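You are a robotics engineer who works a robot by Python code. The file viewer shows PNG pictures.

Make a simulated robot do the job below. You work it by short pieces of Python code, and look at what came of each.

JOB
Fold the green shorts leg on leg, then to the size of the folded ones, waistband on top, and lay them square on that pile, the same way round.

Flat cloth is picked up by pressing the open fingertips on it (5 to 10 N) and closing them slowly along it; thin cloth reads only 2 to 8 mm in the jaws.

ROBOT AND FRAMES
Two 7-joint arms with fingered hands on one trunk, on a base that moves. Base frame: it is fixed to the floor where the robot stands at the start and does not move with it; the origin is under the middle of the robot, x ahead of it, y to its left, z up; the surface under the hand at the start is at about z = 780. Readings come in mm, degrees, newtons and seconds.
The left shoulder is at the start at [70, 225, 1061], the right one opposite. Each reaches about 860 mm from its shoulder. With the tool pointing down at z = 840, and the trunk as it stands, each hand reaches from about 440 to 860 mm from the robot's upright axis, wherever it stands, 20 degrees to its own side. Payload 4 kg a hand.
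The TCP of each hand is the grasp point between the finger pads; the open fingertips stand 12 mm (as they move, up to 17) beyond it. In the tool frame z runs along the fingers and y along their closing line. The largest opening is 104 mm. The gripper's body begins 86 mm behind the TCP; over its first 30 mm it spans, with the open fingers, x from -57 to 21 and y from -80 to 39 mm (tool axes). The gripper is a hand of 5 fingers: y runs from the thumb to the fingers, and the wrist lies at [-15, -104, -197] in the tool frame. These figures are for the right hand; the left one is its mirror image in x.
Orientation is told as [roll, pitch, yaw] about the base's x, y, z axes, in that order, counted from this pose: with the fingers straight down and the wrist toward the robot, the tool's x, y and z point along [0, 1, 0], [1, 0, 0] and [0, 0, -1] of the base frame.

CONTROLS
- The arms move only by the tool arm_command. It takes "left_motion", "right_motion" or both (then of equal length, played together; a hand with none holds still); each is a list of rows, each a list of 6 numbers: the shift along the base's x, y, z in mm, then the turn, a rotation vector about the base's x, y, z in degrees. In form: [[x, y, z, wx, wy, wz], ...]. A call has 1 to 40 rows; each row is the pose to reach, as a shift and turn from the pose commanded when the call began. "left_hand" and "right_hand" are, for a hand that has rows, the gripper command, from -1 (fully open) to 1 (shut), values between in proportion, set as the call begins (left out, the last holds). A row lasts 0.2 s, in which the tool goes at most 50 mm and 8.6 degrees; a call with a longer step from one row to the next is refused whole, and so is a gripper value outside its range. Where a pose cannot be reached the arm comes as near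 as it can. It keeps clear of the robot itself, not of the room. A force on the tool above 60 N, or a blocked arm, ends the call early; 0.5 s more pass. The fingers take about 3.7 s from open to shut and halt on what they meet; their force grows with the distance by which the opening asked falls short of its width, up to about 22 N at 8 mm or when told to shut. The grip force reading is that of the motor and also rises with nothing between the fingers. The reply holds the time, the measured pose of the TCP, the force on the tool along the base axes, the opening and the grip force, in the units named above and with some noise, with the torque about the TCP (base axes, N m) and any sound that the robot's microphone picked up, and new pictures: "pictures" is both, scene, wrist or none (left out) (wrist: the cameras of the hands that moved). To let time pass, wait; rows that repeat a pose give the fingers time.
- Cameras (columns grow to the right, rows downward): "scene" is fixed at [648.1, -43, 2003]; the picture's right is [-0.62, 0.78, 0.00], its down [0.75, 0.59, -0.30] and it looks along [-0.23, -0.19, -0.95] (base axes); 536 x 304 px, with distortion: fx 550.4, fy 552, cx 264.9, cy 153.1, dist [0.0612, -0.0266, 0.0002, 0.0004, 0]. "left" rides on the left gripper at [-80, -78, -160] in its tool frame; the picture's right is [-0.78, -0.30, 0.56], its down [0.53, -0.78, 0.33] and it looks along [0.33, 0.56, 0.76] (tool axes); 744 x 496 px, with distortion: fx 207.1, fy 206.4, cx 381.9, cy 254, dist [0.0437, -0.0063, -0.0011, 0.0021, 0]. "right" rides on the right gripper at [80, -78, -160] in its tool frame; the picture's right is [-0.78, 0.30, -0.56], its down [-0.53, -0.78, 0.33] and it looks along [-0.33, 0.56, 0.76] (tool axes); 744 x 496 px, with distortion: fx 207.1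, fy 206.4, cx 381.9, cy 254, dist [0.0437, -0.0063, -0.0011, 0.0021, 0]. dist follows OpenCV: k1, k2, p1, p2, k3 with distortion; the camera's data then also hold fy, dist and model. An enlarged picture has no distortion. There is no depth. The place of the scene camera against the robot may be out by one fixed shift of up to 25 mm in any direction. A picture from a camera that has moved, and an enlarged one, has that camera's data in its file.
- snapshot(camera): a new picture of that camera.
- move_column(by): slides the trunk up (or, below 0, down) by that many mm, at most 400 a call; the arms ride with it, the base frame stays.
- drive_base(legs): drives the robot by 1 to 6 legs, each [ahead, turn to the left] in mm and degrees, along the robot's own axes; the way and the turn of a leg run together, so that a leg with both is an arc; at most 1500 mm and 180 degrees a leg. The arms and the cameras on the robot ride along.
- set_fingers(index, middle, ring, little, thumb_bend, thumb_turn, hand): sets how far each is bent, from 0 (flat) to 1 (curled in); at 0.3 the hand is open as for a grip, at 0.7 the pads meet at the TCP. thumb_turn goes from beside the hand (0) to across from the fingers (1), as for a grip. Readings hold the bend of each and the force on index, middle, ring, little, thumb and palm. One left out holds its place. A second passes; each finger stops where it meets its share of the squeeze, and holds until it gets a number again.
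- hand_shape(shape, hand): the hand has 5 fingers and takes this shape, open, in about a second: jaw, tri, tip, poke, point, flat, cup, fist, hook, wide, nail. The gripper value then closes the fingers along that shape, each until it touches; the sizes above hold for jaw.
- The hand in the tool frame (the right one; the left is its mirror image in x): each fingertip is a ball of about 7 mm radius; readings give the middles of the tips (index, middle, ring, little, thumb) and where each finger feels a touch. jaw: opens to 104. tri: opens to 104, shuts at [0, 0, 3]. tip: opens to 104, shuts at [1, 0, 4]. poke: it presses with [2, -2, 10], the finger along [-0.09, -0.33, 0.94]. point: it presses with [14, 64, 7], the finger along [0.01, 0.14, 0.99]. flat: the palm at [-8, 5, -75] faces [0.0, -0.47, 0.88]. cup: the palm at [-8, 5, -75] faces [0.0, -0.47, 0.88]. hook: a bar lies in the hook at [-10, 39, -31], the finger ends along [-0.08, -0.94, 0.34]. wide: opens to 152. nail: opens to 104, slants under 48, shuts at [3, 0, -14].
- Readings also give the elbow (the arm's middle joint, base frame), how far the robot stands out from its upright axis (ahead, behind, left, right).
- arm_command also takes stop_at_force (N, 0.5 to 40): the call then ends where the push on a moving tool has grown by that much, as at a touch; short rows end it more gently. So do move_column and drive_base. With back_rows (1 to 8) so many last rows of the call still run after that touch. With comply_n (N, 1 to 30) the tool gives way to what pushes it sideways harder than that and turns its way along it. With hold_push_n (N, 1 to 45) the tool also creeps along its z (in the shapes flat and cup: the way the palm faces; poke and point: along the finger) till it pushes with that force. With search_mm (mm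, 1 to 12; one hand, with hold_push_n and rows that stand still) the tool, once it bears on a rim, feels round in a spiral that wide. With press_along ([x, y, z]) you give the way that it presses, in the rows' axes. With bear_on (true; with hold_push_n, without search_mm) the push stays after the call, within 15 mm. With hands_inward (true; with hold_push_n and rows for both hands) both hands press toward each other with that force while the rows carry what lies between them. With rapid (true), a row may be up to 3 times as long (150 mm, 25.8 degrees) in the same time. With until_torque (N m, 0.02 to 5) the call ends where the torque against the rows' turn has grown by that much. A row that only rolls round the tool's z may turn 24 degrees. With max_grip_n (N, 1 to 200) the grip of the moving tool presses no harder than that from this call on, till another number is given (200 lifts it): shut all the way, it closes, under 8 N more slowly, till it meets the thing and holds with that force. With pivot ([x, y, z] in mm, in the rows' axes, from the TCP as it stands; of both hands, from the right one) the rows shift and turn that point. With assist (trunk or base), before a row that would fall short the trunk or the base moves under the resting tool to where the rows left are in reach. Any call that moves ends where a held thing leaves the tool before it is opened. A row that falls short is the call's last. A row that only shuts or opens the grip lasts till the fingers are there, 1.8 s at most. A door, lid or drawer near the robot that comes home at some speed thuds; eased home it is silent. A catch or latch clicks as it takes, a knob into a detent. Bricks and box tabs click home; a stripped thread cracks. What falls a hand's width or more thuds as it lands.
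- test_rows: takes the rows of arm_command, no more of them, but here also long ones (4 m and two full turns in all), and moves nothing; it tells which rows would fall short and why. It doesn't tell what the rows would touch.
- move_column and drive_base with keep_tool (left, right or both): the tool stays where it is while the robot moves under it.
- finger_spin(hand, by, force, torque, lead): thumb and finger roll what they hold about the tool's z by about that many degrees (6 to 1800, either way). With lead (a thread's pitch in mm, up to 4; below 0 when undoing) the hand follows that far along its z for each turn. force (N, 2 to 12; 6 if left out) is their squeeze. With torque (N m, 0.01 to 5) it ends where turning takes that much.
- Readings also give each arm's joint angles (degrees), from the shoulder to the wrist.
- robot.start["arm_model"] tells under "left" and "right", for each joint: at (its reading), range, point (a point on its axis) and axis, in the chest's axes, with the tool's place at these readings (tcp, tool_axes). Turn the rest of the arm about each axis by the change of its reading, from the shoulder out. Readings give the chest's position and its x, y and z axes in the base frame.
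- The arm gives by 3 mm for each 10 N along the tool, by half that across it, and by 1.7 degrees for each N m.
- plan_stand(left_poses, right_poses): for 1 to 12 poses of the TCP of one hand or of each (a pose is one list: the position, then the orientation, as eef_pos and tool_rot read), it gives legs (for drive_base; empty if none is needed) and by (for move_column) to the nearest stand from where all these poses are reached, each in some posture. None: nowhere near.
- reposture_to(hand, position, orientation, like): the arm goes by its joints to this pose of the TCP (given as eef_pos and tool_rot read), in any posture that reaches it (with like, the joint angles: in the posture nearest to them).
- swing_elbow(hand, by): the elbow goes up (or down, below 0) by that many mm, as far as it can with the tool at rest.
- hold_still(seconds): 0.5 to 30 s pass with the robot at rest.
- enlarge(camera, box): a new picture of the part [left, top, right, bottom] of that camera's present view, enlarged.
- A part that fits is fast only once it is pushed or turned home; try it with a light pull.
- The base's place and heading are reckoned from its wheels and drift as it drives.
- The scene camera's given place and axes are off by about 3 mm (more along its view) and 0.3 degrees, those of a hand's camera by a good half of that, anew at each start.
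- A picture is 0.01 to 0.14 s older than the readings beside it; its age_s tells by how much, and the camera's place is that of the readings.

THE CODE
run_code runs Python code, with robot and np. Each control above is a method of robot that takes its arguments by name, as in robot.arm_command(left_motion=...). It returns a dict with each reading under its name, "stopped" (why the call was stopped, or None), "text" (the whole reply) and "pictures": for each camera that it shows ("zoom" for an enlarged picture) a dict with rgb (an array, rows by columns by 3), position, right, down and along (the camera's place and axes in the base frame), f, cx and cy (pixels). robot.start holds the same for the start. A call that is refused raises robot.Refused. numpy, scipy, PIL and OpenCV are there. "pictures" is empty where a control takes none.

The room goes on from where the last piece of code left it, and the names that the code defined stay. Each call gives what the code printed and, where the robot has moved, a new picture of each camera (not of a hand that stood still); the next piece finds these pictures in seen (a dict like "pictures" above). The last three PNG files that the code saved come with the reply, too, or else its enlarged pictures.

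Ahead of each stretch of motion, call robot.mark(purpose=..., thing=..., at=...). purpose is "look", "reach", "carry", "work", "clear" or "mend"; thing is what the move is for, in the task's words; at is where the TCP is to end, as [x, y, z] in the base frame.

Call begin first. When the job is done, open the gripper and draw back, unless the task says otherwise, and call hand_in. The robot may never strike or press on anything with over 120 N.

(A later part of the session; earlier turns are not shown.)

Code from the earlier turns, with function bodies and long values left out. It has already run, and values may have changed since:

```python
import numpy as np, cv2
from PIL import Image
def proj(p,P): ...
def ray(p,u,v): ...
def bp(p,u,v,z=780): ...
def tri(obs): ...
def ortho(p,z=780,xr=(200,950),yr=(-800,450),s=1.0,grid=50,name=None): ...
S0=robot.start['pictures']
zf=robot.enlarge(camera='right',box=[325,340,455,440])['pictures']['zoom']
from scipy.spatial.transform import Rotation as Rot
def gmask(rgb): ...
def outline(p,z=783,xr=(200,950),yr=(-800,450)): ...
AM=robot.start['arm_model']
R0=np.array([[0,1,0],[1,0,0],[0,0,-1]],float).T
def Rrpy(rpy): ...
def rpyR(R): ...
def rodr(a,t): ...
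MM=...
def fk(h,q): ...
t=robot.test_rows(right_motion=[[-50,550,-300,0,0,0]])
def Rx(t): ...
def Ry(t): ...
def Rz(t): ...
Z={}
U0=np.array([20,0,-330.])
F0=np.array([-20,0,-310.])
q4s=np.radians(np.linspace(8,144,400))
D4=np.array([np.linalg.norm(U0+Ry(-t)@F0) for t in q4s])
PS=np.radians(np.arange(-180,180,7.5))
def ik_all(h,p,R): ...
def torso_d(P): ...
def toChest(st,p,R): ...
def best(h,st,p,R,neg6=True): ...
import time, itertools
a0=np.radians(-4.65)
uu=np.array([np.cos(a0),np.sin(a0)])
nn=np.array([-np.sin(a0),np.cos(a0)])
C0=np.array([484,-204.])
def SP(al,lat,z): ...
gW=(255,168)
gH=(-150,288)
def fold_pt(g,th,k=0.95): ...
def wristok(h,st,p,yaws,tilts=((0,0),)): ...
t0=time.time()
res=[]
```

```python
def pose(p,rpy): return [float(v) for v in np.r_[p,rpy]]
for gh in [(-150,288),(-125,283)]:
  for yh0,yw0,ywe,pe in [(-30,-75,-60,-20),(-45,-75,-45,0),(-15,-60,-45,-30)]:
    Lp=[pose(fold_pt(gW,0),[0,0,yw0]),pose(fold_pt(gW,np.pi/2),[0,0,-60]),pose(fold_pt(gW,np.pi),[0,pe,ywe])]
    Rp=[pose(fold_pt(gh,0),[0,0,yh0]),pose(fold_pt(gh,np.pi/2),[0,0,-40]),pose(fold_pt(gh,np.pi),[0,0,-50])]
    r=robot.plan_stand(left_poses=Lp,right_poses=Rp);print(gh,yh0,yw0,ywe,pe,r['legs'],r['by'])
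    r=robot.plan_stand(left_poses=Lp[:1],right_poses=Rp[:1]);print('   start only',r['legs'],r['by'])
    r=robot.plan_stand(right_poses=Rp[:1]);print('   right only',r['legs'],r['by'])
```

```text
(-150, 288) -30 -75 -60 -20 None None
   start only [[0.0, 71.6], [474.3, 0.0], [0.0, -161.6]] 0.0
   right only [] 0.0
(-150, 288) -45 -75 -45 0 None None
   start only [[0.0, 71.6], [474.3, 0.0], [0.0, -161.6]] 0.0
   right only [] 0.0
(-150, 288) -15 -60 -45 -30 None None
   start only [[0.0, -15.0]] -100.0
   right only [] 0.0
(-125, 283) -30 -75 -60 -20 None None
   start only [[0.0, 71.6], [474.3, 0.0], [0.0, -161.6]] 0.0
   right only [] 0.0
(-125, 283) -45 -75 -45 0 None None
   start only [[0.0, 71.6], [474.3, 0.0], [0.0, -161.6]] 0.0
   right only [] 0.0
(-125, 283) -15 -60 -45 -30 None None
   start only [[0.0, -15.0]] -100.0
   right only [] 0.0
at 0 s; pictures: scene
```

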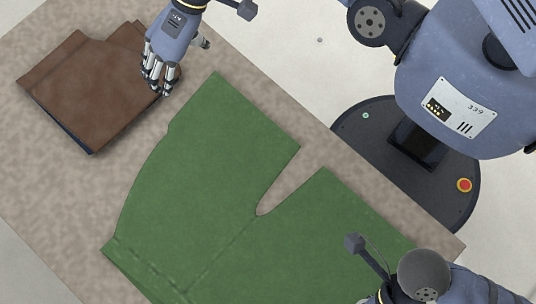

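```python
from scipy.spatial.transform import Slerp
LAST=robot.start
CMD={h:(np.array(robot.start[h+'_eef_pos']),Rrpy(robot.start[h+'_tool_rot'])) for h in ('left','right')}
def rows_from(h,poses,base=None):
    p0,Rr=base if base is not None else CMD[h]
    return [[float(v) for v in np.r_[np.array(p)-p0,Rot.from_matrix(R@Rr.T).as_rotvec(degrees=True)]] for p,R in poses]
def cur_stand():
    x,y,hd=LAST['robot x, y, heading'];c=LAST['chest position'];return (c[0],c[1],hd,c[2])
def virt(st,poses):
    x,y,hd,cz=cur_stand();Q=Rz(np.radians(hd));o=[]
    for p,R in poses:
        pc,Rc=toChest(st,p,R);o.append((Q@pc+np.array([x,y,cz]),Q@Rc))
    return o
def TR(yaw,pitch=0,roll=0): return Rz(np.radians(yaw))@Rrpy([roll,pitch,0])
def test(st,L=None,Rr=None):
    kw={}
    if L is not None: kw['left_motion']=rows_from('left',virt(st,L) if st else L)
    if Rr is not None: kw['right_motion']=rows_from('right',virt(st,Rr) if st else Rr)
    t=robot.test_rows(**kw)
    return '\n'.join(l for l in t['text'].split('\n') if 'fingertips' not in l)
def foldpath(gw,gh,yw0,yw1,pw1,yh0,yh1,ph1,n=8):
    L=[(fold_pt(gw,0)+[0,0,100],TR(yw0))];Rr=[(fold_pt(gh,0)+[0,0,100],TR(yh0))]
    for i in range(n+1):
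        s=i/n
        L.append((fold_pt(gw,np.pi*s),TR(yw0+(yw1-yw0)*s,pw1*s)));Rr.append((fold_pt(gh,np.pi*s),TR(yh0+(yh1-yh0)*s,ph1*s)))
    return L,Rr
for st in [(0,0,-25,1061),(0,0,-35,1061),(0,0,-30,1130),(-40,60,-35,1061),(-40,120,-45,1061),(-30,180,-55,1061)]:
    L,Rr=foldpath(gW,gH,-70,-50,-25,-30,-50,0)
    print(st);print(test(st,L,Rr))
```

```text
(0, 0, -25, 1061)
right hand would fall short: row 1, 2, 3, 4, 5, 6, 7 (row 1: joint 2, 4 at its end (1 is at the shoulder); short by 335.0 mm and 2.0 degrees; another posture of the arm reaches the last pose; with assist the robot looks for a place from which the rows are in reach)
(0, 0, -35, 1061)
right hand would fall short: row 1, 2, 3, 4, 5, 6, 7 (row 1: joint 4 at its end (1 is at the shoulder); short by 501.0 mm and 3.0 degrees; another posture of the arm reaches the last pose; with assist the robot looks for a place from which the rows are in reach)
(0, 0, -30, 1130)
right hand would fall short: row 1, 2, 3, 4, 5, 6, 7 (row 1: joint 4 at its end (1 is at the shoulder); short by 528.0 mm and 0.0 degrees; another posture of the arm reaches the last pose; with assist the robot looks for a place from which the rows are in reach)
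(-40, 60, -35, 1061)
left hand would fall short: row 8, 9, 10 (row 8: the arm is stretched; short by 9.0 mm and 1.0 degrees; no clear posture reaches the last pose from here; it does with the base 100.0 mm ahead and 0.0 to the left; with assist the robot looks for a place from which the rows are in reach)
right hand would fall short: row 1, 2, 3, 4, 5, 6, 7 (row 1: joint 2 at its end (1 is at the shoulder); short by 340.0 mm and 3.0 degrees; another posture of the arm reaches the last pose; with assist the robot looks for a place from which the rows are in reach)
(-40, 120, -45, 1061)
left hand would fall short: row 8, 9, 10 (row 8: the arm is stretched; short by 8.0 mm and 1.0 degrees; no clear posture reaches the last pose from here; it does with the base 100.0 mm ahead and 0.0 to the left; with assist the robot looks for a place from which the rows are in reach)
right hand would fall short: row 1, 2, 3, 4, 5, 6, 7, 8, 9, 10 (row 1: joint 2 at its end (1 is at the shoulder); short by 338.0 mm and 7.0 degrees; another posture of the arm reaches the last pose; with assist the robot looks for a place from which the rows are in reach)
(-30, 180, -55, 1061)
left hand would fall short: row 9, 10 (row 9: the arm is stretched; short by 59.0 mm and 4.0 degrees; no clear posture reaches the last pose from here; it does with the base 100.0 mm ahead and 0.0 to the left; with assist the robot looks for a place from which the rows are in reach)
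right hand would fall short: row 1, 2, 3, 4, 5, 6, 7, 8, 9, 10 (row 1: joint 2 at its end (1 is at the shoulder); short by 334.0 mm and 11.0 degrees; another posture of the arm reaches the last pose; with assist the robot looks for a place from which the rows are in reach)
at 0 s; pictures: scene
```

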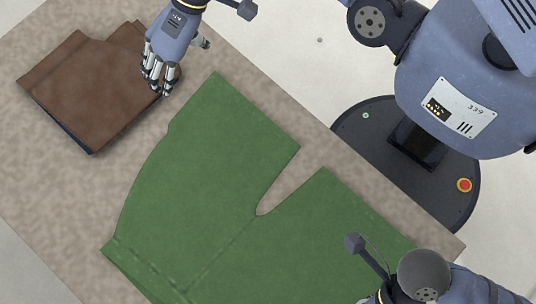

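```python
def fromChest(st,pc,Rc):
    x,y,hd,cz=st;Q=Rz(np.radians(hd));return Q@np.array(pc,float)+np.array([x,y,cz]),Q@Rc
import re
def short(s): return re.sub(r'; with assist.*','',s).replace('(1 is at the shoulder)','')
for st in [(0,0,-20,1061),(0,0,-25,1061),(0,0,-30,1061),(0,0,-30,1130),(-40,60,-35,1061),(-40,120,-45,1061)]:
    L,Rr=foldpath(gW,gH,-70,-50,-25,-25,-50,0)
    Rr=[fromChest(st,[600,-330,-30],TR(10)),fromChest(st,[580,0,-100],TR(20))]+Rr
    L=[fromChest(st,[600,150,-45],TR(-10)),fromChest(st,[640,250,-80],TR(-25))]+L
    print(st);print(short(test(st,L,Rr)))
```

```text
(0, 0, -20, 1061)
left hand would fall short: row 11, 12 (row 11: the arm is stretched; short by 36.0 mm and 2.0 degrees; no clear posture reaches the last pose from here; it does with the base 100.0 mm ahead and 0.0 to the left
right hand would fall short: row 2, 3, 4, 5, 6, 7, 8 (row 2: joint 1, 2 at its end ; short by 74.0 mm and 2.0 degrees; another posture of the arm reaches the last pose
(0, 0, -25, 1061)
right hand would fall short: row 2, 3, 4, 5, 6, 7, 8, 9 (row 2: joint 1, 2 at its end ; short by 74.0 mm and 2.0 degrees; another posture of the arm reaches the last pose
(0, 0, -30, 1061)
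right hand would fall short: row 2, 3, 4, 5, 6, 7, 8, 9 (row 2: joint 1, 2 at its end ; short by 74.0 mm and 2.0 degrees; another posture of the arm reaches the last pose
(0, 0, -30, 1130)
right hand would fall short: row 2, 3, 4, 5, 6, 7, 8, 9 (row 2: joint 1, 2 at its end ; short by 74.0 mm and 2.0 degrees; another posture of the arm reaches the last pose
(-40, 60, -35, 1061)
left hand would fall short: row 10, 11, 12 (row 10: the arm is stretched; short by 9.0 mm and 1.0 degrees; no clear posture reaches the last pose from here; it does with the base 100.0 mm ahead and 0.0 to the left
right hand would fall short: row 2, 3, 4, 5, 6, 7, 8, 9 (row 2: joint 1, 2 at its end ; short by 74.0 mm and 2.0 degrees; another posture of the arm reaches the last pose
(-40, 120, -45, 1061)
left hand would fall short: row 10, 11, 12 (row 10: the arm is stretched; short by 8.0 mm and 1.0 degrees; no clear posture reaches the last pose from here; it does with the base 100.0 mm ahead and 0.0 to the left
right hand would fall short: row 2, 3, 4, 5, 6, 7, 8, 9, 10, 11, 12 (row 2: joint 1, 2 at its end ; short by 74.0 mm and 2.0 degrees; another posture of the arm reaches the last pose
at 0 s; pictures: scene
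```

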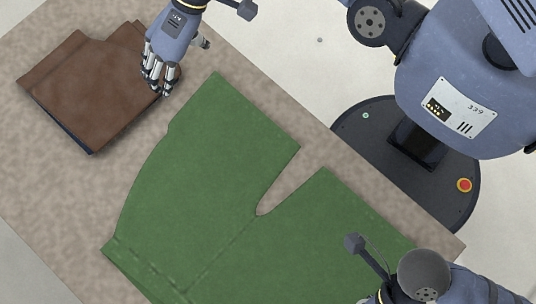

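```python
My=np.diag([1,-1,1.]);Mx=np.diag([-1,1,1.])
def test_mirror(st,Rr):
    x,y,hd,cz=cur_stand();Q=Rz(np.radians(hd));o=[]
    for p,R in Rr:
        pc,Rc=toChest(st,p,R);o.append((Q@(My@pc)+np.array([x,y,cz]),Q@My@Rc@Mx))
    return short(test(None,L=o))
for st in [(0,0,-25,1061),(0,0,-30,1061),(0,0,-25,1000),(0,0,-30,1130),(-20,40,-30,1040),(0,60,-35,1040),(-10,120,-45,1040)]:
  print(st)
  for gh in (gH,(-125,283)):
    for yh in (-15,-30,-45):
      L,Rr=foldpath(gW,gh,-70,-50,-25,yh,-50,0)
      print('  ',gh,yh,test_mirror(st,Rr)[:150], np.round(best('right',st,*Rr[1])[0],1))
```

```text
(0, 0, -25, 1061)
   (-150, 288) -15 left hand would fall short: row 1, 2, 3, 4 (row 1: the arm would meet the robot's body; short by 41.0 mm and 1.0 degrees; another posture of the arm r -2.6
   (-150, 288) -30 left hand would fall short: row 1, 2, 3, 4 (row 1: the arm would meet the robot's body; short by 69.0 mm and 1.0 degrees; another posture of the arm r -7.1
   (-150, 288) -45 left hand would fall short: row 1, 2, 3, 4 (row 1: the arm would meet the robot's body; short by 86.0 mm and 4.0 degrees; another posture of the arm r -11.4
   (-125, 283) -15 left hand would fall short: row 1, 2, 3 (row 1: the arm would meet the robot's body; short by 30.0 mm and 1.0 degrees; another posture of the arm reac -1.4
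   (-125, 283) -30 left hand would fall short: row 1, 2, 3, 4 (row 1: the arm would meet the robot's body; short by 58.0 mm and 1.0 degrees; another posture of the arm r -6.0
   (-125, 283) -45 left hand would fall short: row 1, 2, 3, 4 (row 1: the arm would meet the robot's body; short by 82.0 mm and 4.0 degrees; another posture of the arm r -10.4
(0, 0, -30, 1061)
   (-150, 288) -15 left hand would fall short: row 1, 2, 3, 4 (row 1: the arm would meet the robot's body; short by 68.0 mm and 3.0 degrees; another posture of the arm r -6.3
   (-150, 288) -30 left hand would fall short: row 1, 2, 3, 4 (row 1: the arm would meet the robot's body; short by 94.0 mm and 0.0 degrees; another posture of the arm r -10.8
   (-150, 288) -45 left hand would fall short: row 1, 2, 3, 4 (row 1: the arm would meet the robot's body; short by 115.0 mm and 4.0 degrees; another posture of the arm  -15.1
   (-125, 283) -15 left hand would fall short: row 1, 2, 3, 4 (row 1: the arm would meet the robot's body; short by 58.0 mm and 2.0 degrees; another posture of the arm r -5.4
   (-125, 283) -30 left hand would fall short: row 1, 2, 3, 4 (row 1: the arm would meet the robot's body; short by 81.0 mm and 0.0 degrees; another posture of the arm r -10.1
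   (-125, 283) -45 left hand would fall short: row 1, 2, 3, 4 (row 1: the arm would meet the robot's body; short by 104.0 mm and 3.0 degrees; another posture of the arm  -14.6
(0, 0, -25, 1000)
   (-150, 288) -15 left hand would fall short: row 1, 2, 3, 4 (row 1: the arm would meet the robot's body; short by 36.0 mm and 1.0 degrees; another posture of the arm r -4.4
   (-150, 288) -30 left hand would fall short: row 1, 2, 3, 4 (row 1: the arm would meet the robot's body; short by 68.0 mm and 1.0 degrees; another posture of the arm r -8.8
   (-150, 288) -45 left hand would fall short: row 1, 2, 3, 4 (row 1: the arm would meet the robot's body; short by 83.0 mm and 4.0 degrees; another posture of the arm r -12.8
   (-125, 283) -15 left hand would fall short: row 1, 2, 3 (row 1: the arm would meet the robot's body; short by 32.0 mm and 1.0 degrees; another posture of the arm reac -2.7
   (-125, 283) -30 left hand would fall short: row 1, 2, 3, 4 (row 1: the arm would meet the robot's body; short by 58.0 mm and 1.0 degrees; another posture of the arm r -7.3
   (-125, 283) -45 left hand would fall short: row 1, 2, 3, 4 (row 1: the arm would meet the robot's body; short by 81.0 mm and 4.0 degrees; another posture of the arm r -11.5
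(0, 0, -30, 1130)
   (-150, 288) -15 left hand would fall short: row 1, 2, 3, 4 (row 1: the arm would meet the robot's body; short by 68.0 mm and 3.0 degrees; another posture of the arm r -2.5
   (-150, 288) -30 left hand would fall short: row 1, 2, 3, 4 (row 1: the arm would meet the robot's body; short by 96.0 mm and 0.0 degrees; another posture of the arm r -7.1
   (-150, 288) -45 left hand would fall short: row 1, 2, 3, 4 (row 1: the arm would meet the robot's body; short by 119.0 mm and 4.0 degrees; another posture of the arm  -11.8
   (-125, 283) -15 left hand would fall short: row 1, 2, 3, 4 (row 1: the arm would meet the robot's body; short by 59.0 mm and 2.0 degrees; another posture of the arm r -2.3
   (-125, 283) -30 left hand would fall short: row 1, 2, 3, 4 (row 1: the arm would meet the robot's body; short by 85.0 mm and 0.0 degrees; another posture of the arm r -7.1
   (-125, 283) -45 left hand would fall short: row 1, 2, 3, 4 (row 1: the arm would meet the robot's body; short by 109.0 mm and 3.0 degrees; another posture of the arm  -11.9
(-20, 40, -30, 1040)
   (-150, 288) -15 left hand would fall short: row 1, 2, 3 (row 1: the arm would meet the robot's body; short by 22.0 mm and 1.0 degrees; another posture of the arm reac -0.5
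   (-150, 288) -30 left hand would fall short: row 1, 2, 3, 4 (row 1: the arm would meet the robot's body; short by 47.0 mm and 0.0 degrees; another posture of the arm r -5.1
   (-150, 288) -45 left hand would fall short: row 1, 2, 3, 4 (row 1: the arm would meet the robot's body; short by 71.0 mm and 3.0 degrees; another posture of the arm r -9.4
   (-125, 283) -15 left hand would fall short: row 1, 2, 3 (row 1: the arm would meet the robot's body; short by 11.0 mm and 0.0 degrees; another posture of the arm reac 0.4
   (-125, 283) -30 left hand would fall short: row 1, 2, 3, 4 (row 1: the arm would meet the robot's body; short by 43.0 mm and 0.0 degrees; another posture of the arm r -4.3
   (-125, 283) -45 left hand would fall short: row 1, 2, 3, 4 (row 1: the arm would meet the robot's body; short by 69.0 mm and 3.0 degrees; another posture of the arm r -8.8
(0, 60, -35, 1040)
   (-150, 288) -15 left hand would fall short: row 1, 2, 3 (row 1: the arm would meet the robot's body; short by 24.0 mm and 1.0 degrees; another posture of the arm reac -0.8
   (-150, 288) -30 left hand would fall short: row 1, 2, 3, 4 (row 1: the arm would meet the robot's body; short by 49.0 mm and 1.0 degrees; another posture of the arm r -5.4
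   (-150, 288) -45 left hand would fall short: row 1, 2, 3, 4 (row 1: the arm would meet the robot's body; short by 73.0 mm and 2.0 degrees; another posture of the arm r -9.7
   (-125, 283) -15 left hand would fall short: row 1, 2, 3 (row 1: the arm would meet the robot's body; short by 18.0 mm and 1.0 degrees; another posture of the arm reac -0.0
   (-125, 283) -30 left hand would fall short: row 1, 2, 3, 4 (row 1: the arm would meet the robot's body; short by 48.0 mm and 1.0 degrees; another posture of the arm r -4.7
   (-125, 283) -45 left hand would fall short: row 1, 2, 3, 4 (row 1: the arm would meet the robot's body; short by 72.0 mm and 2.0 degrees; another posture of the arm r -9.1
(-10, 120, -45, 1040)
   (-150, 288) -15 left hand would fall short: row 1, 2, 3 (row 1: the arm would meet the robot's body; short by 9.0 mm and 1.0 degrees; another posture of the arm reach 1.5
   (-150, 288) -30 left hand would fall short: row 1, 2, 3 (row 1: the arm would meet the robot's body; short by 37.0 mm and 1.0 degrees; another posture of the arm reac -3.2
   (-150, 288) -45 left hand would fall short: row 1, 2, 3, 4 (row 1: the arm would meet the robot's body; short by 62.0 mm and 0.0 degrees; another posture of the arm r -7.7
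   (-125, 283) -15 left hand would fall short: row 1, 2 (row 1: the arm would meet the robot's body; short by 6.0 mm and 0.0 degrees; another posture of the arm reaches  1.4
   (-125, 283) -30 left hand would fall short: row 1, 2, 3 (row 1: the arm would meet the robot's body; short by 36.0 mm and 1.0 degrees; another posture of the arm reac -3.3
   (-125, 283) -45 left hand would fall short: row 1, 2, 3, 4 (row 1: the arm would meet the robot's body; short by 68.0 mm and 0.0 degrees; another posture of the arm r -7.9
at 0 s; pictures: scene
```

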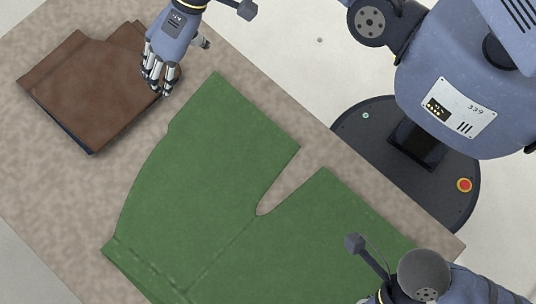

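```python
yaws=list(range(-135,136,15))
print(' '*34,' '.join('%4d'%y for y in yaws))
for st in [(0,0,-25,1061),(-40,100,-35,1061),(-40,180,-45,1061),(-60,250,-55,1061),(-60,-200,10,1061)]:
    print(st)
    for h,g,nm in (('right',gH,'hem'),('left',gW,'waist')) if st[2]<0 else (('left',gH,'hem'),('right',gW,'waist')):
        for th in (0,90,180):
            print('   %-6s %-6s %4d            '%(h,nm,th),' '.join('%4d'%best(h,st,fold_pt(g,np.radians(th)),TR(y))[0] for y in yaws))
```

```text
-135 -120 -105  -90  -75  -60  -45  -30  -15    0   15   30   45   60   75   90  105  120  135
(0, 0, -25, 1061)
   right  hem       0              -24  -24  -23  -21  -18  -15  -11   -7   -2    1    6   10   13   15   16   14   12    8    3
   right  hem      90                8   11   14   15   17   18   22   22   20   19   20   22   26   31   37   31   24   19   13
   right  hem     180                5   14   18   21   21   18   17   18   20   25   30   36   42   46   38   33   28   24   18
   left   waist     0              -50  -50  -50   30   47   58   62   59   55   47   40   35   31   26  -50  -50  -50  -50  -50
   left   waist    90              -50  -50  -50  -50  -50   30   37   36   33   27   18  -50  -50  -50  -50  -50  -50  -50  -50
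   left   waist   180              -50  -50  -50  -50  -50  -50  -50  -50  -50  -50  -50  -50  -50  -50  -50  -50  -50  -50  -50
(-40, 100, -35, 1061)
   right  hem       0              -22  -20  -18  -15  -11   -7   -3    1    5   10   14   17   19   19   18   15   11    6    0
   right  hem      90                7   11   16   21   23   26   30   34   34   35   38   42   44   35   29   22   15    7    1
   right  hem     180               18   22   26   29   36   43   46   47   51   57   60   51   42   33   25   12  -50  -50  -50
   left   waist     0              -50  -50  -50  -50   28   43   52   56   56   48   42   37   13  -50  -50  -50  -50  -50  -50
   left   waist    90              -50  -50  -50  -50  -50  -50  -50  -50  -50  -50  -50  -50  -50  -50  -50  -50  -50  -50  -50
   left   waist   180              -50  -50  -50  -50  -50  -50  -50  -50  -50  -50  -50  -50  -50  -50  -50  -50  -50  -50  -50
(-40, 180, -45, 1061)
   right  hem       0              -20  -18  -15  -11   -8   -3    0    5   10   14   17   20   20   19   17   13    8    2   -3
   right  hem      90                3    9   15   21   28   33   38   42   46   47   49   43   38   30   21   12    2   -9  -50
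   right  hem     180              -50   27   32   39   44   50   57   59   58   51   37  -50  -50  -50  -50  -50  -50  -50  -50
   left   waist     0              -50  -50  -50  -50   31   45   52   56   54   48   40   31  -50  -50  -50  -50  -50  -50  -50
   left   waist    90              -50  -50  -50  -50  -50  -50  -50  -50  -50  -50  -50  -50  -50  -50  -50  -50  -50  -50  -50
   left   waist   180              -50  -50  -50  -50  -50  -50  -50  -50  -50  -50  -50  -50  -50  -50  -50  -50  -50  -50  -50
(-60, 250, -55, 1061)
   right  hem       0              -34  -25  -19  -14   -9   -4    0    4    8   12   14   15   14   12    7    2   -4  -14  -50
   right  hem      90              -50   -1    7   13   20   25   29   32   34   34   33   29   22  -50  -50  -50  -50  -50  -50
   right  hem     180              -50  -50  -50  -50  -50  -50  -50  -50  -50  -50  -50  -50  -50  -50  -50  -50  -50  -50  -50
   left   waist     0              -50  -50  -50  -50   10   34   43   47   46   41   30  -50  -50  -50  -50  -50  -50  -50  -50
   left   waist    90              -50  -50  -50  -50  -50  -50  -50  -50  -50  -50  -50  -50  -50  -50  -50  -50  -50  -50  -50
   left   waist   180              -50  -50  -50  -50  -50  -50  -50  -50  -50  -50  -50  -50  -50  -50  -50  -50  -50  -50  -50
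(-60, -200, 10, 1061)
   left   hem       0               29   33   38   43   37   31   25   20   15   12   11   12   14   18   18   12    3    0    0
   left   hem      90               21   26   33   40   39   35   31   30   30   31   27   23   20   13   10    5    2    0   -4
   left   hem     180              -16   -8   -3   -1    0   -1   -4   -7  -12  -17  -23  -30  -40  -50  -50  -50  -50  -50  -50
   right  waist     0              -50  -50  -50  -50  -50  -50  -50  -50  -50  -50  -50  -50  -50  -50  -50  -50  -50  -50  -50
   right  waist    90              -50  -50  -50  -50  -50  -50  -50   13   30   35   36   30  -50  -50  -50  -50  -50  -50  -50
   right  waist   180              -50  -50  -50  -50  -50   32   40   47   53   57   53   46   34  -50  -50  -50  -50  -50  -50
at 0 s; pictures: none, as the robot has not moved
```

```python
def stretch(h,st,p,R):
    pc,Rc=toChest(st,p,R);return np.linalg.norm(pc+Rc@Z[h]['w']-Z[h]['S'])
res=[]
for hd in (-10,-15,-20,-25,-30,-35,-40):
  for y in (-120,-90,-60,-30,0,30):
    for x in (0,25,50):
      for cz in (1000,1061,1120):
        st=(x,y,hd,cz)
        a=max((best('right',st,fold_pt(gH,0),TR(yw))[0],yw) for yw in (55,70,85))
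        b=min(best('right',st,fold_pt(gH,np.radians(t)),TR(70))[0] for t in (45,90,135,180))
        c=stretch('left',st,fold_pt(gW,np.pi),TR(-55,0));c2=stretch('left',st,fold_pt(gW,np.pi*.7),TR(-55,0));c0=stretch('left',st,fold_pt(gW,0),TR(-70,0))
        res.append((st,round(a[0],1),a[1],round(b,1),round(c0),round(c2),round(c)))
ok=[r for r in res if r[1]>8 and r[3]>8]
for r in sorted(ok,key=lambda r:max(r[4:]))[:15]: print(r)
print([r for r in res if r[0][:2]==(0,0) and r[0][3]==1061])
```

```text
((50, 30, -40, 1000), np.float64(8.4), 70, np.float64(24.8), 495, 594, 626)
((50, 0, -35, 1061), np.float64(8.6), 70, np.float64(24.6), 508, 585, 628)
((50, 30, -40, 1061), np.float64(9.3), 70, np.float64(24.8), 500, 585, 629)
((50, -60, -25, 1120), np.float64(8.8), 70, np.float64(18.4), 542, 585, 637)
((50, -30, -30, 1120), np.float64(9.7), 70, np.float64(22.5), 530, 583, 637)
((50, 0, -35, 1120), np.float64(10.5), 70, np.float64(23.2), 520, 582, 637)
((50, 30, -40, 1120), np.float64(11.5), 55, np.float64(23.6), 511, 581, 638)
((50, -30, -25, 1000), np.float64(11.3), 85, np.float64(27.5), 531, 616, 644)
((50, -60, -20, 1000), np.float64(10.9), 85, np.float64(28.7), 544, 618, 645)
((50, 0, -30, 1000), np.float64(12.0), 70, np.float64(27.2), 520, 614, 645)
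((50, -90, -15, 1000), np.float64(10.5), 85, np.float64(21.9), 558, 621, 646)
((50, 30, -35, 1000), np.float64(12.8), 70, np.float64(24.0), 510, 614, 646)
((50, -120, -10, 1000), np.float64(10.2), 85, np.float64(14.6), 574, 626, 648)
((50, -60, -20, 1061), np.float64(11.5), 85, np.float64(21.2), 548, 609, 648)
((50, -30, -25, 1061), np.float64(12.0), 85, np.float64(25.1), 535, 607, 648)
[((0, 0, -10, 1061), np.float64(31.8), 85, np.float64(23.8), 647, 725, 766), ((0, 0, -15, 1061), np.float64(26.4), 70, np.float64(27.5), 627, 705, 746), ((0, 0, -20, 1061), np.float64(21.2), 70, np.float64(31.2), 608, 685, 725), ((0, 0, -25, 1061), np.float64(16.2), 70, np.float64(31.3), 590, 664, 705), ((0, 0, -30, 1061), np.float64(11.2), 70, np.float64(26.1), 573, 644, 684), ((0, 0, -35, 1061), np.float64(6.4), 70, np.float64(21.0), 557, 624, 664), ((0, 0, -40, 1061), np.float64(1.7), 55, np.float64(16.0), 543, 604, 644)]
at 0 s; pictures: none, as the robot has not moved
```

```python
def upd(r,resync=False):
    global LAST
    LAST=r
    if resync:
        for h in ('left','right'): CMD[h]=(np.array(r[h+'_eef_pos']),Rrpy(r[h+'_tool_rot']))
    return r
def show(r,tips=False):
    print('t',r['time'],'stopped',r['stopped'],'base',r['robot x, y, heading'],'chest',r['chest position'])
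    for h in ('left','right'):
        if h+'_eef_pos' in r:
            print(h,r[h+'_eef_pos'],r[h+'_tool_rot'],'F',r[h+'_force'],'w',r[h+'_grip_width'],'gf',r[h+'_finger_force'],'ff',r[h+'_finger forces'],'q',r[h+'_joint angles'])
            if tips: print('    tips',r[h+'_fingertips'])
def smooth_path(h,way,n,ease=True):
    "spline through way poses, n rows"
    from scipy.interpolate import CubicSpline,PchipInterpolator
    P=np.array([CMD[h][0]]+[w[0] for w in way]);Rs=Rot.from_matrix(np.array([CMD[h][1]]+[w[1] for w in way]))
    ang=np.degrees((Rs[1:]*Rs[:-1].inv()).magnitude())
    d=np.maximum(np.linalg.norm(np.diff(P,axis=0),axis=1),ang*5.5)+1e-6
    s=np.r_[0,np.cumsum(d)]/d.sum()
    t=np.arange(1,n+1)/n
    if ease: t=0.45*t+0.55*(3*t**2-2*t**3)
    t=np.clip(t,0,1)
    PP=PchipInterpolator(s,P)(t);RR=Slerp(s,Rs)(np.clip(t,0,s[-1])).as_matrix()
    return list(zip(PP,RR))
def go(L=None,Rr=None,**kw):
    a={}
    if L is not None: a['left_motion']=rows_from('left',L)
    if Rr is not None: a['right_motion']=rows_from('right',Rr)
    r=robot.arm_command(**a,**kw);upd(r)
    for h,X in (('left',L),('right',Rr)):
        if X is not None:
            CMD[h]=(np.array(X[-1][0],float),X[-1][1])
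            if r['stopped'] or 'hold_push_n' in kw or np.linalg.norm(CMD[h][0]-r[h+'_eef_pos'])>5:
                CMD[h]=(np.array(r[h+'_eef_pos']),Rrpy(r[h+'_tool_rot']))
    return r
def gv(w): return float(1-w/52.)
pl=SP(260,162,865)
robot.mark(purpose='reach',thing='green shorts, waist corner of the left leg',at=[float(v) for v in pl])
r=upd(robot.drive_base(legs=[[27,-31]]),True);show(r)
L=smooth_path('left',[(pl,TR(-80))],9)
print(short(test(None,L=L)))
```

```text
t 2.3 stopped None base [28.0, -7.4, -30.1] chest [25.0, -7.0, 1060.6]
left [556.8, -231.1, 1015.7] [0.0, 0.0, -30.2] F [0.6, -2.2, 1.0] w 103.7 gf 0.1 ff [0.1, 0.0, 0.0, 0.1, 0.0, 0.1] q [95.8, 27.4, -70.2, 98.7, 63.3, -97.7, 64.7]
right [151.6, -585.1, 1090.5] [-0.1, 0.0, -30.3] F [-0.4, 1.4, 0.1] w 103.7 gf 0.1 ff [0.0, 0.0, 0.0, 0.1, 0.0, 0.0] q [33.2, 114.6, -6.1, 111.9, 109.9, -72.3, 18.3]
every row is in reach
at 2 s; pictures: scene, right, left
```

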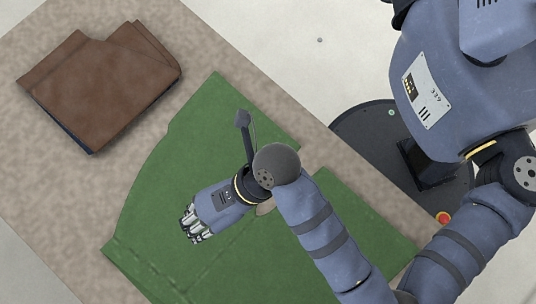

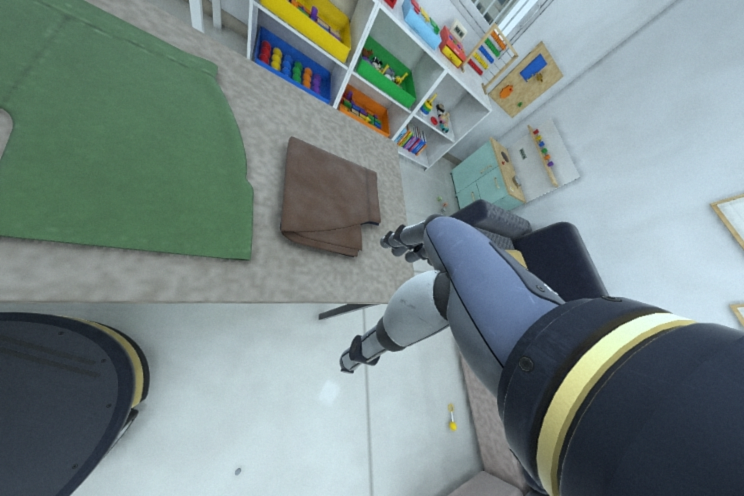

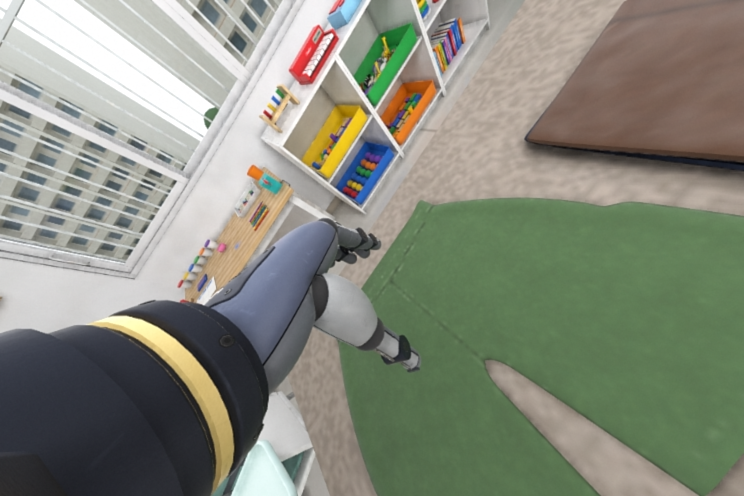

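```python
S1=dict(seen)
PZ0=robot.enlarge(camera='scene',box=[5,10,195,165])['pictures']['zoom']
PR0=robot.enlarge(camera='right',box=[255,125,405,265])['pictures']['zoom']
PL0=robot.enlarge(camera='left',box=[510,20,744,190])['pictures']['zoom']
Image.fromarray(cv2.resize(PZ0['rgb'],None,fx=2,fy=2,interpolation=cv2.INTER_CUBIC)).save('a.png');Image.fromarray(PR0['rgb']).save('b.png');Image.fromarray(PL0['rgb']).save('c.png')
print('leg foot',bp(S1['right'],319,317,0))
print(outline(S1['left']).tolist());print(outline(S1['right']).tolist())
```

```text
leg foot [ 204.83823589 -893.95815263    0.        ]
[[753, -22], [685, 21], [618, 53], [560, 72], [534, 77], [520, 75], [351, -158], [469, -182], [485, -190], [493, -203], [483, -212], [462, -218], [303, -225], [299, -276], [370, -500], [450, -498], [474, -484], [526, -483], [563, -477], [644, -453], [728, -415], [770, -417], [769, -347], [781, -158], [741, -150], [702, -134], [677, -131], [638, -135], [625, -143], [606, -138], [586, -139], [573, -133], [566, -116], [580, -98], [605, -96], [623, -76], [652, -78], [666, -73], [686, -55], [754, -26]]
[[771, -222], [686, -153], [488, -199], [481, -208], [466, -215], [402, -218], [296, -242], [280, -500], [442, -498], [471, -483], [521, -482], [605, -463], [667, -441], [722, -414], [767, -414], [770, -396], [761, -353]]
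at 2 s; pictures: a.png, b.png, c.png
```

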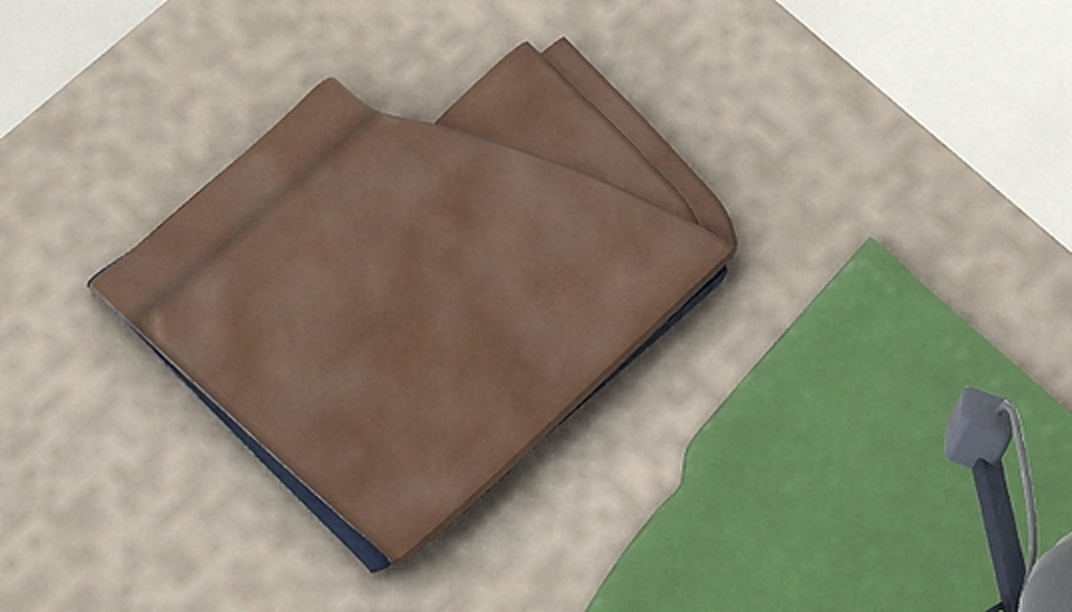

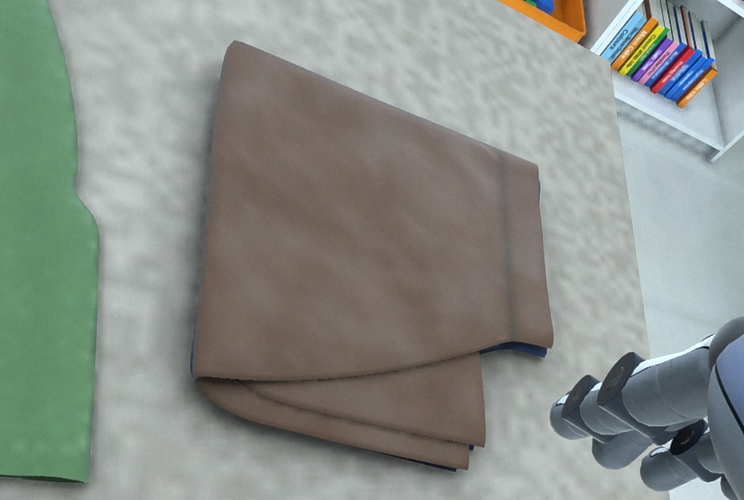

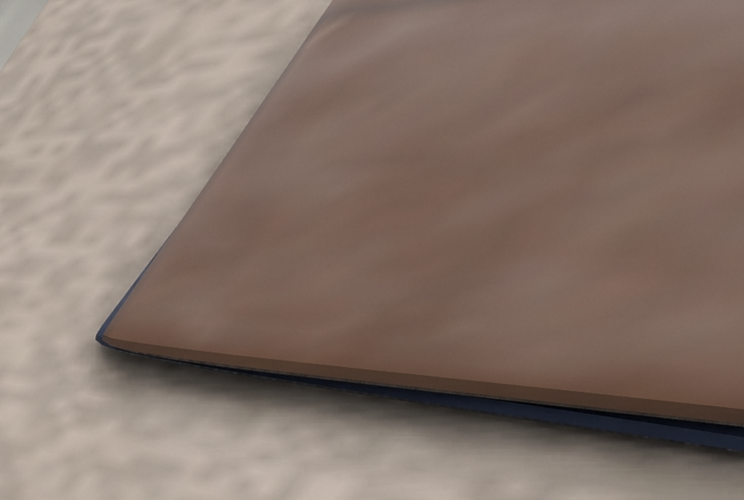

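```python
PZs=dict(PZ0);PZs['position']=PZ0['position']+np.array([12,4,0.])
def s2(u,v): return (PZs,(u-0.5)/2,(v-0.5)/2)
print('fold far',tri([s2(392,558),(PR0,236,42),(PL0,110,338)]))
print('waist far',tri([s2(91,287),(PR0,537,165)]))
print('waist near',tri([s2(329,77),(PR0,553,347)]),tri([(zf,611,228),(PR0,553,347)]))
print('hem1',tri([s2(527,42),(PR0,485,446)]),tri([(zf,452,414),(PR0,485,446)]))
print('hem2',tri([s2(564,37),(PR0,468,469)]),tri([(zf,413,453),(PR0,468,469)]))
print('fold near',tri([s2(733,246),(PR0,196,377)]),tri([(zf,101,196),(PR0,196,377)]))
r=go(L=L,left_hand=gv(56));show(r,True)
pr=SP(-152,282,880)
stn=cur_stand();b=best('right',stn,pr,TR(75));b2=best('right',stn,SP(-152,282,797),TR(75));print(b,b2)
pc,Rc=toChest(stn,pr,TR(75));q,El,W,mg=ik_all('right',pc,Rc)
for i in range(len(q)):
    if mg[i]>5 and q[i,5]<0: print(q[i].round(0),El[i].round(0),round(mg[i]))
```

```text
fold far (array([ 607. , -573.2,  810.1]), array([4.1, 0.6, 4.5]))
waist far (array([ 592.4, -832.8,  809.6]), array([0.8, 0.8]))
waist near (array([ 403.7, -819.2,  811. ]), array([1., 1.])) (array([ 398.1, -811.5,  820.3]), array([0.7, 0.7]))
hem1 (array([ 310. , -742.5,  810.7]), array([0.5, 0.5])) (array([ 307.4, -739.1,  816.9]), array([0.1, 0.1]))
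hem2 (array([ 292.4, -728.5,  807.7]), array([0.3, 0.3])) (array([ 290.5, -725.8,  813.1]), array([0.1, 0.1]))
fold near (array([ 336. , -550.8,  812.6]), array([0.2, 0.2])) (array([ 333.1, -550.2,  819.6]), array([0.8, 0.8]))
t 4.6 stopped None base [28.0, -7.4, -30.1] chest [25.3, -6.8, 1060.4]
left [756.4, -63.4, 864.3] [-0.3, 0.0, -79.8] F [-2.3, -1.4, 0.8] w 55.9 gf 0.0 ff [0.1, 0.0, 0.1, 0.0, 0.0, 0.0] q [75.0, 46.9, -61.0, 63.4, 95.5, -71.8, -38.9]
    tips [[-6.3, 33.9, 4.3], [10.6, 35.0, 4.5], [27.4, 36.6, -0.4], [42.7, 37.9, -13.0], [-0.1, -36.2, 2.5]]
right [151.9, -584.8, 1090.6] [-0.1, 0.0, -30.2] F [0.7, 2.0, 0.0] w 103.7 gf 0.0 ff [0.0, 0.0, 0.0, 0.0, 0.0, 0.1] q [33.2, 114.6, -6.1, 111.9, 109.9, -72.3, 18.3]
    tips [[6.6, 58.0, 3.5], [-10.6, 59.0, 4.9], [-27.7, 58.3, 0.3], [-42.7, 56.9, -19.3], [0.1, -58.8, 2.0]]
(np.float64(11.340550130139697), array([ 97.2821835 , -11.65944987, -91.73945497, 102.6958403 ,
        89.18992882, -48.87290488,  11.79376603]), array([ 386.54960539, -138.63061285,   39.95327857]), array([279.02062527, 151.89033127,  16.82348914])) (np.float64(11.944302831762085), array([ 72.65790125, -11.05569717, -90.16254585, 101.54413272,
        69.29546513, -59.69479465,   7.61542793]), array([ 375.37123301, -141.98941672,  -95.3494685 ]), array([279.02062527, 151.89033127, -66.17651086]))
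[ 126.  -17. -109.  103.  125.  -20.   -4.] [ 325. -111.  177.] 6
[ 120.  -15. -106.  103.  114.  -25.    4.] [ 343. -120.  153.] 8
[ 115.  -14. -103.  103.  105.  -31.    8.] [ 359. -127.  127.] 9
[109. -13. -99. 103.  99. -37.  11.] [ 371. -133.  100.] 10
[103. -12. -95. 103.  94. -43.  12.] [ 381. -137.   70.] 11
[ 97. -12. -92. 103.  89. -49.  12.] [ 387. -139.   40.] 11
[ 91. -12. -88. 103.  85. -55.  11.] [ 389. -139.    9.] 11
[ 86. -12. -84. 103.  81. -61.  11.] [ 388. -137.  -22.] 11
[ 80. -13. -81. 103.  77. -67.   9.] [ 383. -133.  -52.] 10
[ 74. -14. -77. 103.  73. -73.   8.] [ 375. -127.  -82.] 9
[ 69. -15. -74. 103.  69. -78.   6.] [ 363. -119. -109.] 8
[ 63. -17. -70. 103.  65. -84.   3.] [ 349. -110. -135.] 6
at 5 s; pictures: scene, left
```

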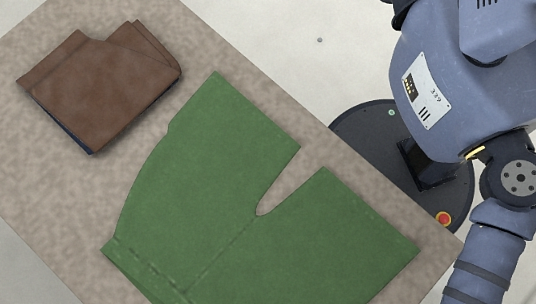

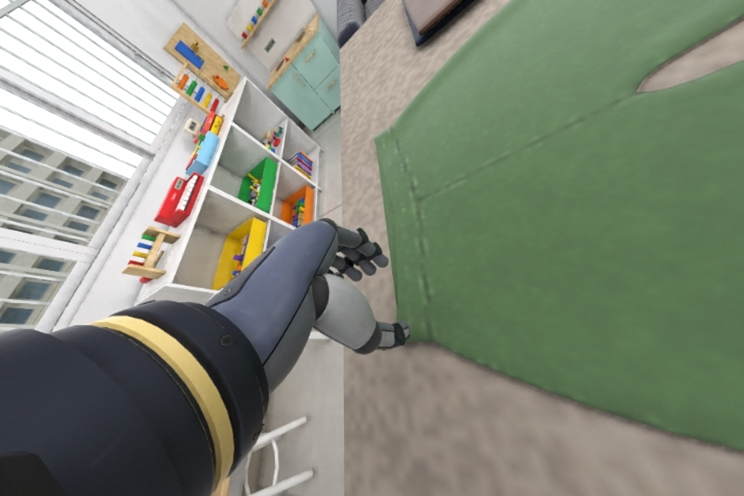

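```python
S2=dict(seen)
SZ0=robot.enlarge(camera='scene',box=[90,60,440,304])['pictures']['zoom']
def scn(p):
    q=dict(p);q['position']=np.array(p['position'])+np.array([12,4,0.]);return q
O0=outline(scn(S2['scene']));print(O0.tolist())
print(outline(S2['left']).tolist())
robot.mark(purpose='reach',thing='green shorts, hem corner of the left leg',at=[float(v) for v in pr])
r=robot.reposture_to(hand='right',position=[float(v) for v in pr],orientation=[0,0,75],like=[90,-12,-88,103,85,-55,11])
upd(r);show(r,True);CMD['right']=(np.array(r['right_eef_pos']),Rrpy(r['right_tool_rot']))
```

```text
[[757, -422], [772, -257], [490, 99], [326, 126], [302, -149], [309, -154], [465, -183], [480, -191], [487, -203], [480, -211], [459, -218], [297, -223], [271, -499], [323, -503], [440, -500], [467, -486], [535, -483], [607, -466], [689, -435], [718, -419]]
[[599, 61], [594, 59], [449, -174], [483, -185], [497, -201], [471, -216], [422, -218], [413, -232], [490, -483], [556, -479], [601, -469], [677, -442], [731, -415], [744, -421], [769, -421], [772, -317], [793, -56], [783, -53], [778, -46], [780, -29], [755, -26], [673, 28]]
t 9.3 stopped None base [28.0, -7.4, -30.1] chest [25.4, -6.7, 1060.3]
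left [756.0, -63.2, 865.0] [-0.2, 0.1, -79.7] F [-0.5, -1.0, 0.1] w 55.9 gf 0.2 ff [0.0, 0.0, 0.1, 0.1, 0.0, 0.1] q [75.1, 47.1, -61.0, 63.7, 95.4, -71.8, -38.6]
    tips [[-6.3, 33.9, 4.3], [10.6, 35.0, 4.5], [27.4, 36.6, -0.4], [42.7, 37.9, -13.0], [-0.1, -36.2, 2.5]]
right [355.3, 89.4, 880.1] [0.2, -0.1, 75.0] F [-0.5, 1.0, -0.5] w 103.7 gf 0.0 ff [0.0, 0.0, 0.0, 0.0, 0.0, 0.1] q [89.5, -11.8, -86.7, 102.6, 83.8, -56.8, 11.0]
    tips [[6.6, 58.0, 3.5], [-10.6, 59.0, 4.9], [-27.7, 58.3, 0.3], [-42.7, 56.9, -19.3], [0.1, -58.8, 2.0]]
at 9 s; pictures: scene, right, 104_zoom.png
```

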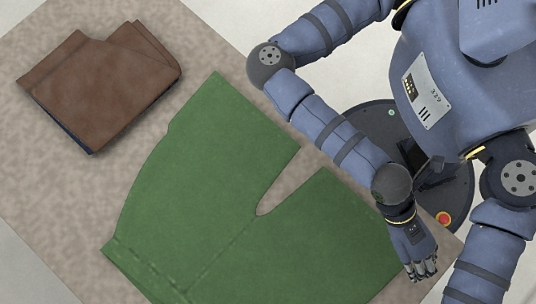

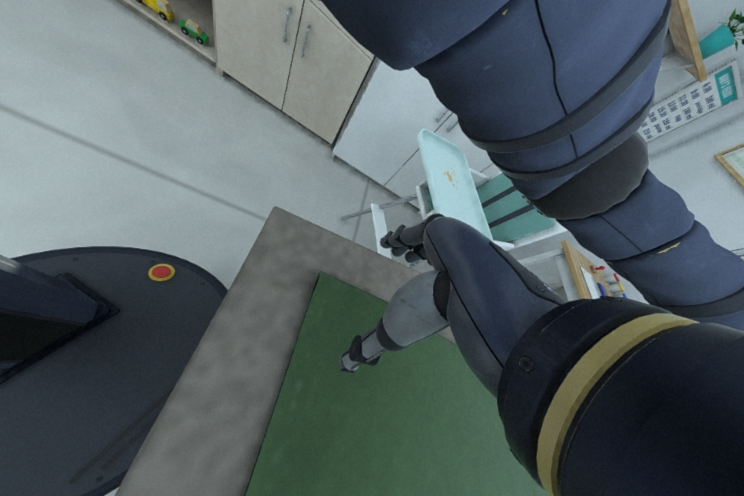

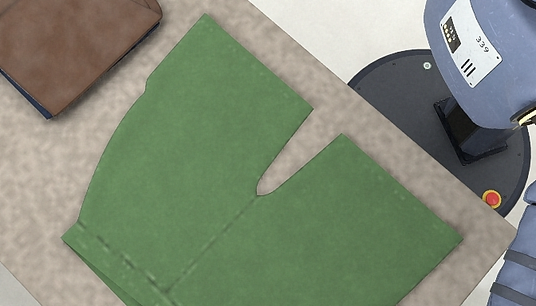

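```python
def tips_at(h,p,R,t=None):
    t=np.array(LAST[h+'_fingertips'] if t is None else t);return p+t@R.T
def mark_pts(im,pts,xr,yr,s,col=(255,0,0),rad=7):
    for P in pts: cv2.circle(im,(int((yr[1]-P[1])*s),int((xr[1]-P[0])*s)),int(rad*s),col,1)
    return im
tl=np.array(LAST['left_fingertips']);trr=tl*[-1,1,1]
gL=SP(262,160,792);gR=SP(-155,274,792);yL=-85;yR=80
sl=robot.snapshot(camera='left')['pictures']['left'];sr=robot.snapshot(camera='right')['pictures']['right']
xr,yr=(650,850),(-160,40);a=mark_pts(ortho(sl,z=786,xr=xr,yr=yr,s=3,grid=25),tips_at('left',gL,TR(yL),tl),xr,yr,3)
xr,yr=(270,470),(-10,190);b=mark_pts(ortho(sr,z=783,xr=xr,yr=yr,s=3,grid=25),tips_at('right',gR,TR(yR),trr),xr,yr,3)
Image.fromarray(np.hstack([a,b])).save('a.png')
print(gL,gR)
print(bp(sr,319,270,783),bp(sr,275,206,780),tri([(sr,275,206),(scn(SZ0),514,232)]))
# whole path test
def arc(al,r0,r1,k,th,z0=795,z1=800): 
    s=th/np.pi;r=r0+(r1-r0)*s;return SP(al,r*np.cos(th),z0+(z1-z0)*s+k*r*np.sin(th))
for pe in (-10,-20,-30):
  L=[(gL,TR(yL))]+[(arc(262,132,132,.95,np.pi*s),TR(yL+25*s,pe*s)) for s in np.linspace(0,1,9)]+[(SP(262,-185,800),TR(yL+25,pe))]
  Rr=[(gR,TR(yR))]+[(arc(-155,246,246,.98,np.pi*s),TR(yR-5*s,-20*s)) for s in np.linspace(0,1,9)]+[(SP(-155,-310,800),TR(yR-5,-20))]
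  print(pe,short(test(None,L,Rr)))
```

```text
[758.10862976 -65.76664986 792.        ] [351.72301739  81.66378817 792.        ]
[321.46424352 130.45083157 783.        ] [249.15015461 198.69724423 780.        ] (array([253. , 196.4, 777.8]), array([5., 5.]))
-10 left hand would fall short: row 11 (row 11: the arm is stretched; short by 16.0 mm and 0.0 degrees; no clear posture reaches the last pose from here; it does with the base 100.0 mm ahead and 0.0 to the left
-20 every row is in reach
-30 every row is in reach
at 9 s; pictures: scene, a.png
```

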